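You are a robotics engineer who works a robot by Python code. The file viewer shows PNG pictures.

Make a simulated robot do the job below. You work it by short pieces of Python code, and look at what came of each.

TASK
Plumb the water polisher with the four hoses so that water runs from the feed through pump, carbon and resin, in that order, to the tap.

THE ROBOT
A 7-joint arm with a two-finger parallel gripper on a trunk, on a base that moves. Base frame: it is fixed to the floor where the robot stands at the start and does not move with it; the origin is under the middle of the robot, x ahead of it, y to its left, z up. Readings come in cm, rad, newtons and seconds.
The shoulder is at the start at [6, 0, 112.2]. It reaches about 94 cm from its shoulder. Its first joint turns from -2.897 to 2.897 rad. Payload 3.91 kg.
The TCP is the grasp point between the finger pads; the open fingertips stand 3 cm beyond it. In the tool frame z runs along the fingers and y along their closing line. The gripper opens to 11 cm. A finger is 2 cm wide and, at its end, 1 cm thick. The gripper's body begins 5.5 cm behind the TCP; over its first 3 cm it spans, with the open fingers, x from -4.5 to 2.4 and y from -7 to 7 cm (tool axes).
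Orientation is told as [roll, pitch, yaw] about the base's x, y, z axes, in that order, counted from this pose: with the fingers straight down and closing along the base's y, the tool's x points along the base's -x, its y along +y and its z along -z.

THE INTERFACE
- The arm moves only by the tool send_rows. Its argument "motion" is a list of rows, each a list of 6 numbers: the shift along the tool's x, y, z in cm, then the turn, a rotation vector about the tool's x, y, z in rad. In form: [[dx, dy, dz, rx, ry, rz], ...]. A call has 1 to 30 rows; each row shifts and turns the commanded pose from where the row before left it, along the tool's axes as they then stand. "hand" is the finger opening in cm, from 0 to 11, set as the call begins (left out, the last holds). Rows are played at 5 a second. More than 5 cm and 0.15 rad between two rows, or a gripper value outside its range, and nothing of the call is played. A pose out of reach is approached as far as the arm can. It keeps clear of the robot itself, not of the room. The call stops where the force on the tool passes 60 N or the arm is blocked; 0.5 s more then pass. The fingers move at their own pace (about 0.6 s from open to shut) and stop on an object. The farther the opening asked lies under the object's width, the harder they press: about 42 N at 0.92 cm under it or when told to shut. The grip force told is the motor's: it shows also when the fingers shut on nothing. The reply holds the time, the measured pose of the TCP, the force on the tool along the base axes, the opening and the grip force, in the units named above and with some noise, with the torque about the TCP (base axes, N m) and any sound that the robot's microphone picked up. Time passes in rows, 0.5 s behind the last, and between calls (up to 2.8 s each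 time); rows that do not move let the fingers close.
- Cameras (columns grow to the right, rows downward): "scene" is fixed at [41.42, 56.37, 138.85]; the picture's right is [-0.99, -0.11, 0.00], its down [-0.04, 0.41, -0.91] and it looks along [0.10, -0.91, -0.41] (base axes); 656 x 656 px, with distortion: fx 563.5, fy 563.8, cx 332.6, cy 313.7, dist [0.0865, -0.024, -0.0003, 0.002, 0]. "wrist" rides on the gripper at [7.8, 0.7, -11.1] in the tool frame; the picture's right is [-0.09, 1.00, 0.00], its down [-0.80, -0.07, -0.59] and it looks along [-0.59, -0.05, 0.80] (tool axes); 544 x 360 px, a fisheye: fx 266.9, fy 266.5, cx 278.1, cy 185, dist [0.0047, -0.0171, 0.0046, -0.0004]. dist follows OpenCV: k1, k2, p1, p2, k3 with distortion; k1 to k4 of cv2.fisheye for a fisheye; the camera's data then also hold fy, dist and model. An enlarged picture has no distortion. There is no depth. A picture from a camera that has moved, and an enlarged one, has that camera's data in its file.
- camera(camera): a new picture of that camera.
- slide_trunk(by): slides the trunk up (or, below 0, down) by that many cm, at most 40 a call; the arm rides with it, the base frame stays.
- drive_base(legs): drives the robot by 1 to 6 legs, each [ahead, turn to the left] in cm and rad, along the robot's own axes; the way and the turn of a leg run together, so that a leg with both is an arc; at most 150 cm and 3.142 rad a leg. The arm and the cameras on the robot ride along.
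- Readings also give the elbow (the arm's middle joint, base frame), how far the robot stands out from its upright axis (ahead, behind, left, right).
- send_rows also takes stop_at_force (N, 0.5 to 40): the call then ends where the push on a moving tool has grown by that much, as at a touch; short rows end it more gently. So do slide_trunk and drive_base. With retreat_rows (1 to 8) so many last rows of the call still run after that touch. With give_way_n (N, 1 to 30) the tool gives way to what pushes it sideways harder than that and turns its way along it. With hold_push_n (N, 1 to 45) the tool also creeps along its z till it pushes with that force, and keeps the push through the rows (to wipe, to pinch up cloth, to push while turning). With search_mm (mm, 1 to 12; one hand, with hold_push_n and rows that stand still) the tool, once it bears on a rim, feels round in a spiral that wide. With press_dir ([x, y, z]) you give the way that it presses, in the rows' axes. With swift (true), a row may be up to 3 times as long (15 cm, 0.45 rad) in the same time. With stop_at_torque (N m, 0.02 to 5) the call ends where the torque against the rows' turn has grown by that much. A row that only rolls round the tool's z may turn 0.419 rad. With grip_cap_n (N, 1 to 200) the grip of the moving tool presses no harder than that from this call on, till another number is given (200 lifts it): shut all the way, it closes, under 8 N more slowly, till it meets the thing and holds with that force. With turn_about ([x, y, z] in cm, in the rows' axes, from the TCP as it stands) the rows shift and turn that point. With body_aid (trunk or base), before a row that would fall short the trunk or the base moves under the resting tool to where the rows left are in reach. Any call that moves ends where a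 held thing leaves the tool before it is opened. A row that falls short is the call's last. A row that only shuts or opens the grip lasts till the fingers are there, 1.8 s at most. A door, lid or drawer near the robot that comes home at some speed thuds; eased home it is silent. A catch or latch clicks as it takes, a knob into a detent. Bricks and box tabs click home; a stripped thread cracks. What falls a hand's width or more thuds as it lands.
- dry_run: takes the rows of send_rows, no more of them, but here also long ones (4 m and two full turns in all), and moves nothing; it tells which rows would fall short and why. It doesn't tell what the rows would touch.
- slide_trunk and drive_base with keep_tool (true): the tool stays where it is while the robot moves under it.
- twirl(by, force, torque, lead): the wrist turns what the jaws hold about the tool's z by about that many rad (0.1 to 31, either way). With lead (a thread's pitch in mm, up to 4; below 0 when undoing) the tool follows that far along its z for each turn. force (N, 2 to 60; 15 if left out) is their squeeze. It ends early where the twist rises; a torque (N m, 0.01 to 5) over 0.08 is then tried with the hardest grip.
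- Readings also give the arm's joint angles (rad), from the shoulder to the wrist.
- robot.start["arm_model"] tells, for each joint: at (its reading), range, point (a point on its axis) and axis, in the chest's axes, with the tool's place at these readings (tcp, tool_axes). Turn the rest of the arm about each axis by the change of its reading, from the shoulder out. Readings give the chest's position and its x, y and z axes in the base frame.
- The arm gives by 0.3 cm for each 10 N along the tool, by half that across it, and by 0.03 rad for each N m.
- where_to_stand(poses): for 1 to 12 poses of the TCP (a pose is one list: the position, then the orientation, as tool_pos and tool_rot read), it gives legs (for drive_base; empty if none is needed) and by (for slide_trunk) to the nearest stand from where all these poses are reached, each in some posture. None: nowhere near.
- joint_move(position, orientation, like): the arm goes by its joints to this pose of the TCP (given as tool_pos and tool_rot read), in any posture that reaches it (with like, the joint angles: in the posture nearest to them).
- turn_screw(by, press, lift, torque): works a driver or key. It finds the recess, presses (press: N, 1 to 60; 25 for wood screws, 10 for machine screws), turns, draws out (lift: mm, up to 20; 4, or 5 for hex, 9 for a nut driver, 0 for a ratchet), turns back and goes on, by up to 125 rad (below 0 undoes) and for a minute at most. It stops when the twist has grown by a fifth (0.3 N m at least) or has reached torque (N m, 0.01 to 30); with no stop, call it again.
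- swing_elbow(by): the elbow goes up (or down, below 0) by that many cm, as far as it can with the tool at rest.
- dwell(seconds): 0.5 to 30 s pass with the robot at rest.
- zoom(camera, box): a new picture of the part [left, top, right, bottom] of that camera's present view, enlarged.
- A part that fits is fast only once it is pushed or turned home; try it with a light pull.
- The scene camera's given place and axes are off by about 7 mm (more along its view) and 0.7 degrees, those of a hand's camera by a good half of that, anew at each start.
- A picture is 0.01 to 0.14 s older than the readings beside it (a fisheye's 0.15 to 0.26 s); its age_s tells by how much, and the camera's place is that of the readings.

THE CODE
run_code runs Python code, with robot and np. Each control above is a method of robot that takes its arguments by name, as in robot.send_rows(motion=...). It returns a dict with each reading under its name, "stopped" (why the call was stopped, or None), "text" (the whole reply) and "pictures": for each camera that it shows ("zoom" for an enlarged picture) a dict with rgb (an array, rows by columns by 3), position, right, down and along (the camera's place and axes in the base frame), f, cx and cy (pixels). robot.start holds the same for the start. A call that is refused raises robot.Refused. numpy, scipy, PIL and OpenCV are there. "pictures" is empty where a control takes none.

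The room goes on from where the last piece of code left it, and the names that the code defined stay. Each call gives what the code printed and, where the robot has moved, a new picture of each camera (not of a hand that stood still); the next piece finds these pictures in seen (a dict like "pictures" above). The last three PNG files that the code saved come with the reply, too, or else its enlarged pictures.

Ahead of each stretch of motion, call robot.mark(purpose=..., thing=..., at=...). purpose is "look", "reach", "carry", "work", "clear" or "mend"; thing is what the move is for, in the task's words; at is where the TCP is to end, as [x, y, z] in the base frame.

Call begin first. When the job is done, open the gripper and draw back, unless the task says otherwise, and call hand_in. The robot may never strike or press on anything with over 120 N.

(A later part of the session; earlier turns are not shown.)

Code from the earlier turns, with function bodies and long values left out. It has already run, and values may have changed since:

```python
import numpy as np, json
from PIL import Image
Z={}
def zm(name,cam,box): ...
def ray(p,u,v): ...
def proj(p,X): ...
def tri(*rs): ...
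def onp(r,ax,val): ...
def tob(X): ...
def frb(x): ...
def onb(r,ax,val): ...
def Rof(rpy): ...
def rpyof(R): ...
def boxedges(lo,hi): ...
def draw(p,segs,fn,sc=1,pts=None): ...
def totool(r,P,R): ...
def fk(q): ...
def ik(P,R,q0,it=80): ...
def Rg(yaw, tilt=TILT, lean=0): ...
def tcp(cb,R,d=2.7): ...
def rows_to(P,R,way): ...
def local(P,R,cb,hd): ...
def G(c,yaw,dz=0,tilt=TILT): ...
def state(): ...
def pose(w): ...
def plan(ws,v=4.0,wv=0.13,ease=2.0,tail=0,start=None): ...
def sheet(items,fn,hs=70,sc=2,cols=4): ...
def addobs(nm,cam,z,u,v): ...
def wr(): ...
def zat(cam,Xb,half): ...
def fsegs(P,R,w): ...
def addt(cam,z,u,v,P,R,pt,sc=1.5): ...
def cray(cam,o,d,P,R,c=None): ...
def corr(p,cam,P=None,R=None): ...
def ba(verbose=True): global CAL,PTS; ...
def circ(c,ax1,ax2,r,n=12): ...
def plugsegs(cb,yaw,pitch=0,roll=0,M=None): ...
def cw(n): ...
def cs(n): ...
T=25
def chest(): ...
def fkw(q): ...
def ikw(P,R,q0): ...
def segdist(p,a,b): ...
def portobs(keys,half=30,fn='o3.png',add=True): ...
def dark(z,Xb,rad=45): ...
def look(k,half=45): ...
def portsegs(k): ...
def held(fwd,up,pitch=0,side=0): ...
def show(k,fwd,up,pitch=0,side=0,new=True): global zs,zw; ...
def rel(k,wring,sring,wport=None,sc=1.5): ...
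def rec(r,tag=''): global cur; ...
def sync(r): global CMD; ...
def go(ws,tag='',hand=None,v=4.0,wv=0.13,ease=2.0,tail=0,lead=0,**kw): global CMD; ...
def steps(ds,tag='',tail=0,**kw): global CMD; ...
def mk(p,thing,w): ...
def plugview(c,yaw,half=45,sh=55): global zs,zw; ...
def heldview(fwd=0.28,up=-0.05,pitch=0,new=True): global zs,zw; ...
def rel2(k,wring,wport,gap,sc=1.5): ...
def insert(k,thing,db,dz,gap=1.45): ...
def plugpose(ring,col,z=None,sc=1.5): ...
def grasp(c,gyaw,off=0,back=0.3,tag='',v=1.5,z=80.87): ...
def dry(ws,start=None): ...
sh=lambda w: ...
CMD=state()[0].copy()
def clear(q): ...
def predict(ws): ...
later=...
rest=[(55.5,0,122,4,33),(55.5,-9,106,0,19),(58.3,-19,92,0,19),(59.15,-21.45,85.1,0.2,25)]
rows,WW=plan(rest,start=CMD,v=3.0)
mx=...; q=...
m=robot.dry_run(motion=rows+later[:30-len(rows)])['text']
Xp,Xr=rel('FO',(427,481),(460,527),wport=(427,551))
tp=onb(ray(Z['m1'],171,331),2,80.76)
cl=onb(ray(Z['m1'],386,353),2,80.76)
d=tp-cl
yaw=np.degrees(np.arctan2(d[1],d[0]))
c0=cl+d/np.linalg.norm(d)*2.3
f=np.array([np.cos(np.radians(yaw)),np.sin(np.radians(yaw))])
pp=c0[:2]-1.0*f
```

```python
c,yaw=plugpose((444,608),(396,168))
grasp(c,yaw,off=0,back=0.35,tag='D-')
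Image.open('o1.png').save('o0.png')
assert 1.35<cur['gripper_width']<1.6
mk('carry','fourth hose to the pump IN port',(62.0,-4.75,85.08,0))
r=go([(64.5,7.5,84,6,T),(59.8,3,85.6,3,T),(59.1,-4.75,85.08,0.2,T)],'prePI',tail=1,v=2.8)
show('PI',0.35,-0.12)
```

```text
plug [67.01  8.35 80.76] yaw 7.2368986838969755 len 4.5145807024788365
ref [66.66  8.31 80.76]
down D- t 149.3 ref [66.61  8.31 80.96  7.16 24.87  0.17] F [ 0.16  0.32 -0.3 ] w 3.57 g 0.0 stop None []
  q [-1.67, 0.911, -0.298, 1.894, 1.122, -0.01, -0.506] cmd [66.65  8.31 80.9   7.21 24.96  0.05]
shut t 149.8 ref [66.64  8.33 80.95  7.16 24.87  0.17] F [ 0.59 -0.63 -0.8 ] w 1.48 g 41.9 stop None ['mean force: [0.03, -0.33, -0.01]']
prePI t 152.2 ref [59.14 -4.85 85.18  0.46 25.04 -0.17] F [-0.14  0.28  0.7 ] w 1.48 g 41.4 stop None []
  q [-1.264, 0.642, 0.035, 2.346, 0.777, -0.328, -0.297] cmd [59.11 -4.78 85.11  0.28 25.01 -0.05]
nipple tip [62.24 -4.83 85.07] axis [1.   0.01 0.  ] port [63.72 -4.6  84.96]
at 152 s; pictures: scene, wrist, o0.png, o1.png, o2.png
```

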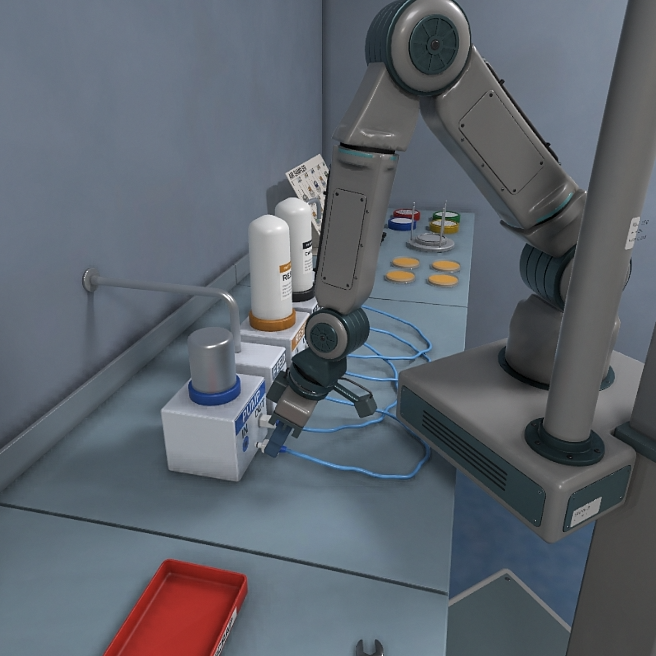

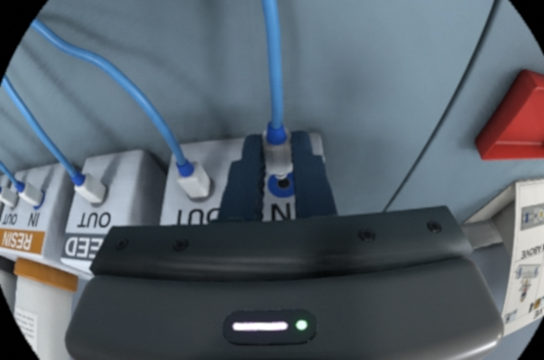

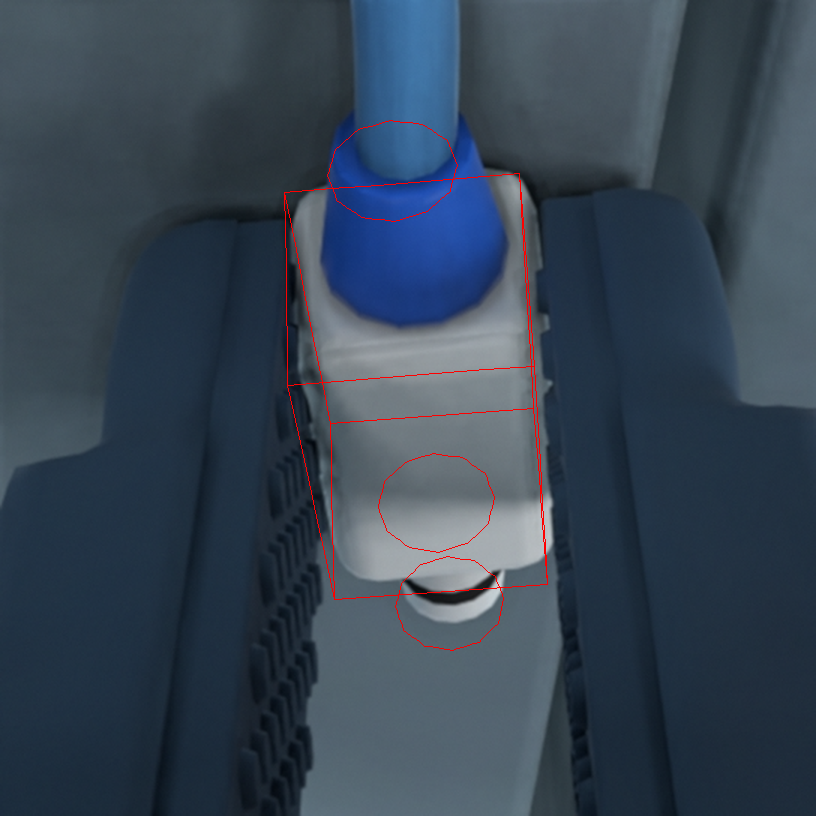

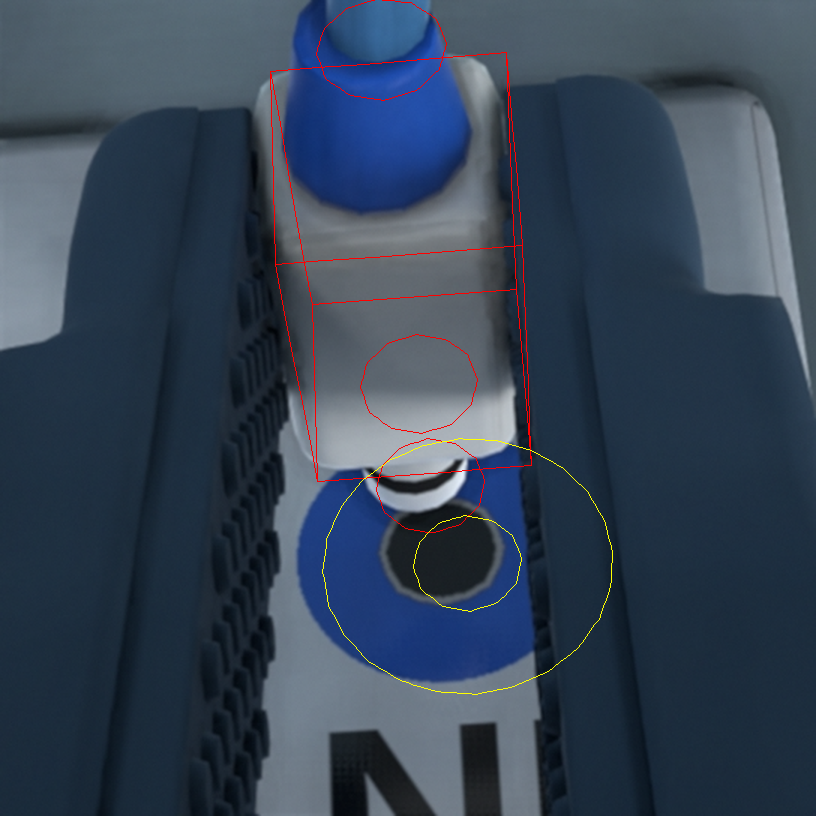

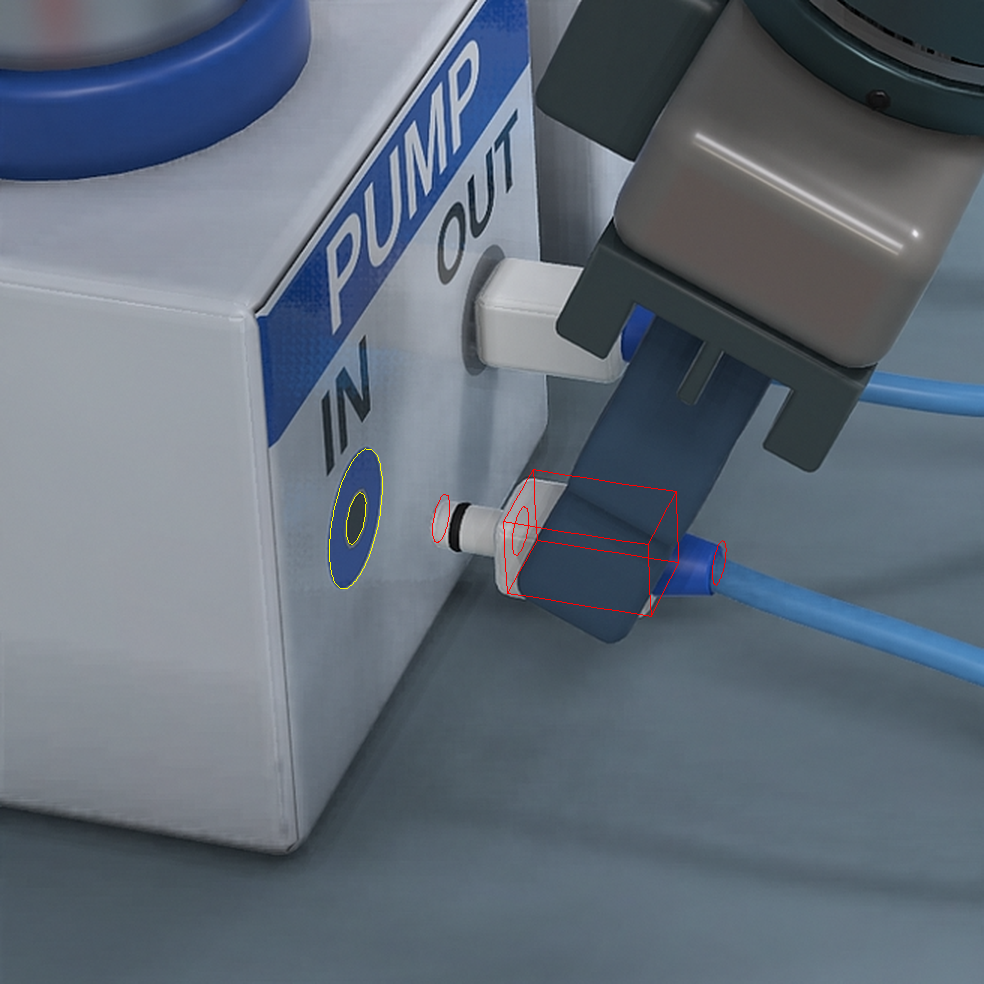

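```python
Xp,Xr=rel('PI',(415,487),(459,527),wport=(441,550))
d=Xp-Xr;print(d)
if abs(d[1])<0.4 and abs(d[2])<0.35:
    ok=insert('PI','fourth hose into the pump IN port',d[1],d[2],gap=d[0]-0.5)
    CMD[:3]=0.5*(CMD[:3]+state()[0][:3]-[0.3,0,0]);CMD[3:]=[0.2,25,0]
```

```text
port px 440.75 549.75 port [63.82 -4.81 84.78] [0.01, 0.01] ring [61.97 -4.96 84.82] [0.02, 0.02] port-ring [ 1.85  0.14 -0.05] ring-ref [ 2.83 -0.1  -0.36]
[ 1.85  0.14 -0.05]
push PI t 154.7 ref [61.84 -4.76 85.11  0.34 24.12 -0.17] F [-17.66  -1.53   2.5 ] w 1.48 g 42.3 stop None ['heard: snap']
  M [-0.06  0.26  0.  ] cmd [62.76 -4.64 85.06  0.28 25.01 -0.05]
pull PI t 155.7 ref [61.9  -4.76 85.09  0.34 25.1   0.  ] F [ 2.88 -0.41 -0.8 ] w 1.48 g 42.1 stop None ['mean force: [3.18, 0.1, -0.38]']
  M [ 0.   -0.02  0.04] cmd [61.56 -4.64 85.06  0.28 25.01 -0.05]
at 156 s; pictures: scene, wrist
```

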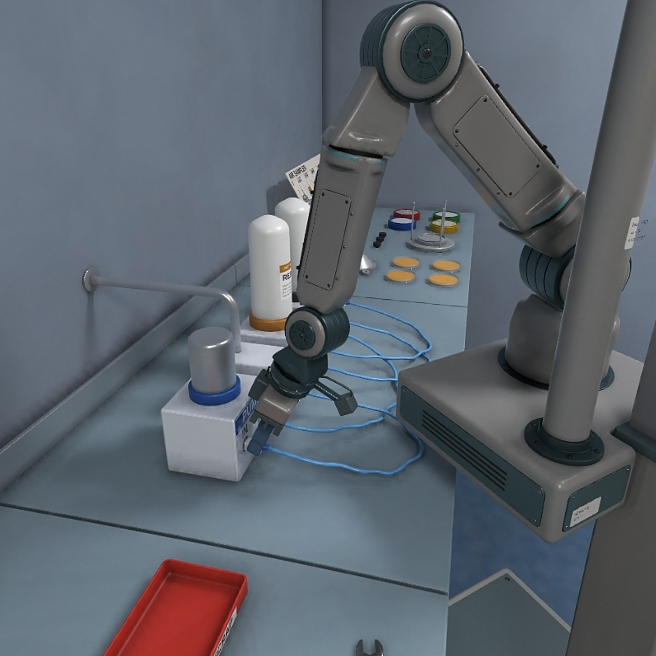

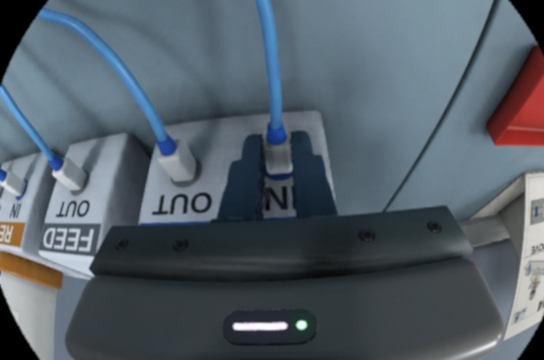

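```python
mk('clear','fourth hose at the pump IN port',(52,2,113,0,15,0))
r=go([(60.0,-4.7,88.5,0,T),(55,-2,102,0,19),(52,2,113,0,15)],'clear',hand=5.0,lead=2,v=3.5,tail=1)
a=robot.zoom(camera='scene',box=[220,270,450,500])
b=robot.zoom(camera='scene',box=[215,355,325,465])
c=robot.zoom(camera='scene',box=[265,270,375,380])
```

```text
clear t 160.1 ref [ 51.99   2.   113.16   0.12  14.73  -0.06] F [-0.1  -0.01  0.5 ] w 5.0 g 0.1 stop None []
  q [-2.086, 0.014, -0.583, 2.096, -0.22, 0.85, 0.848] cmd [ 52.     2.   113.05   0.03  14.92  -0.02]
at 160 s; pictures: scene, wrist, 321_zoom.png, 322_zoom.png, 323_zoom.png
```

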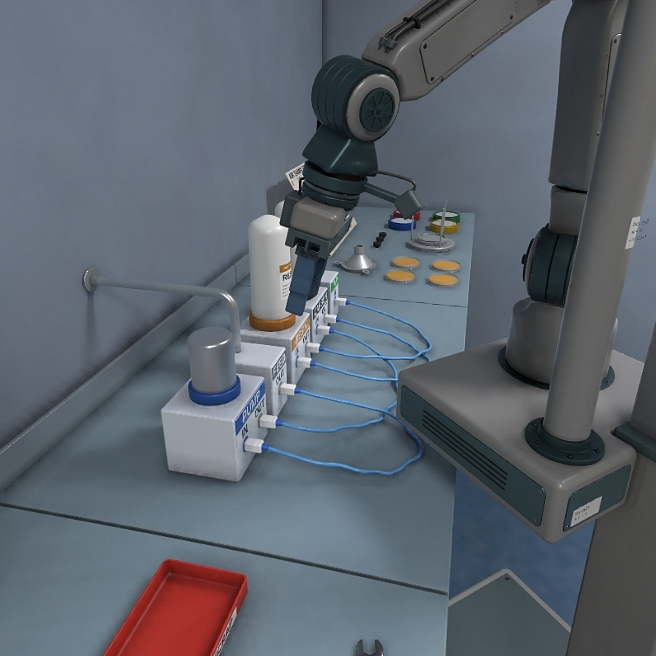

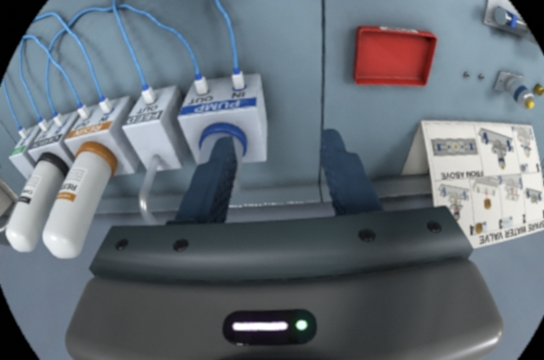

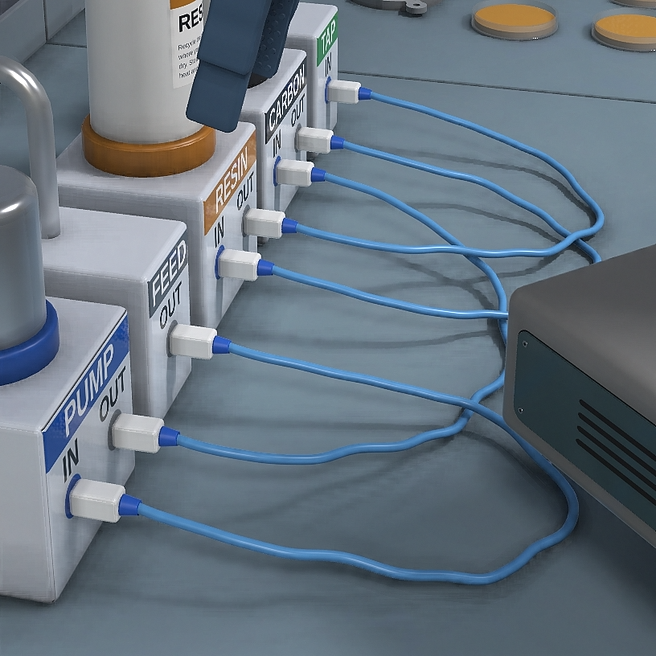

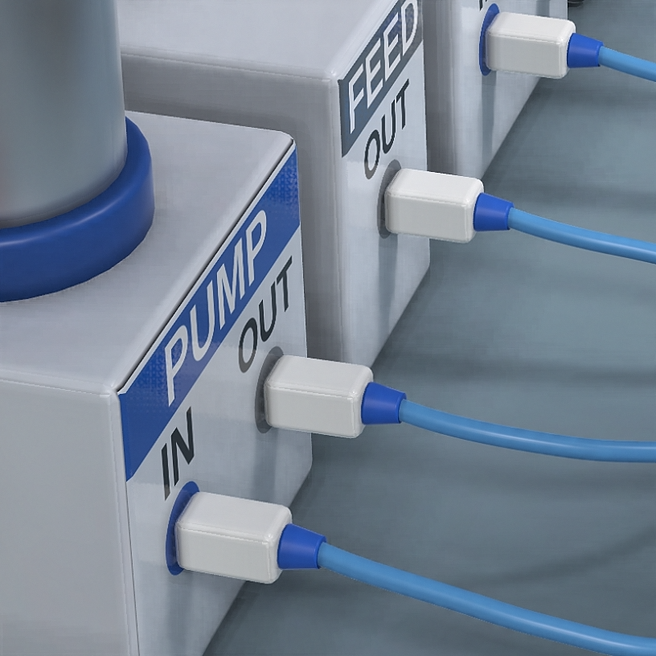

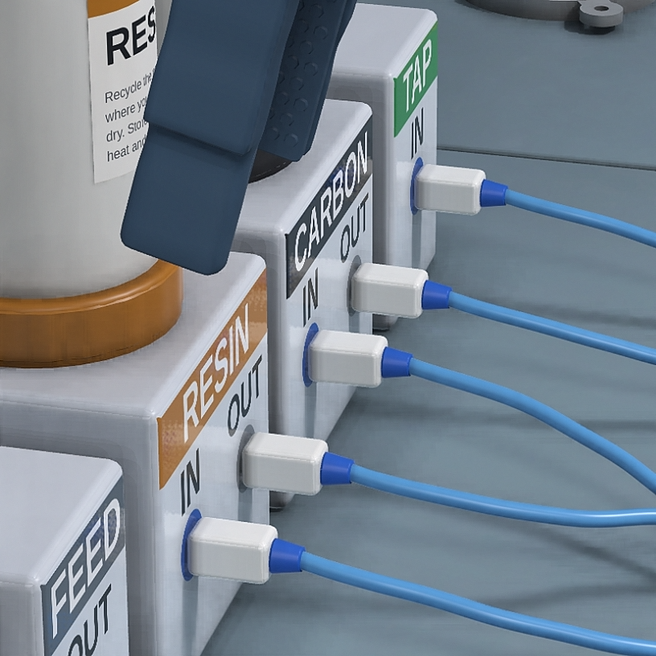

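Request:
hand_in()

```text
Handed in.
```

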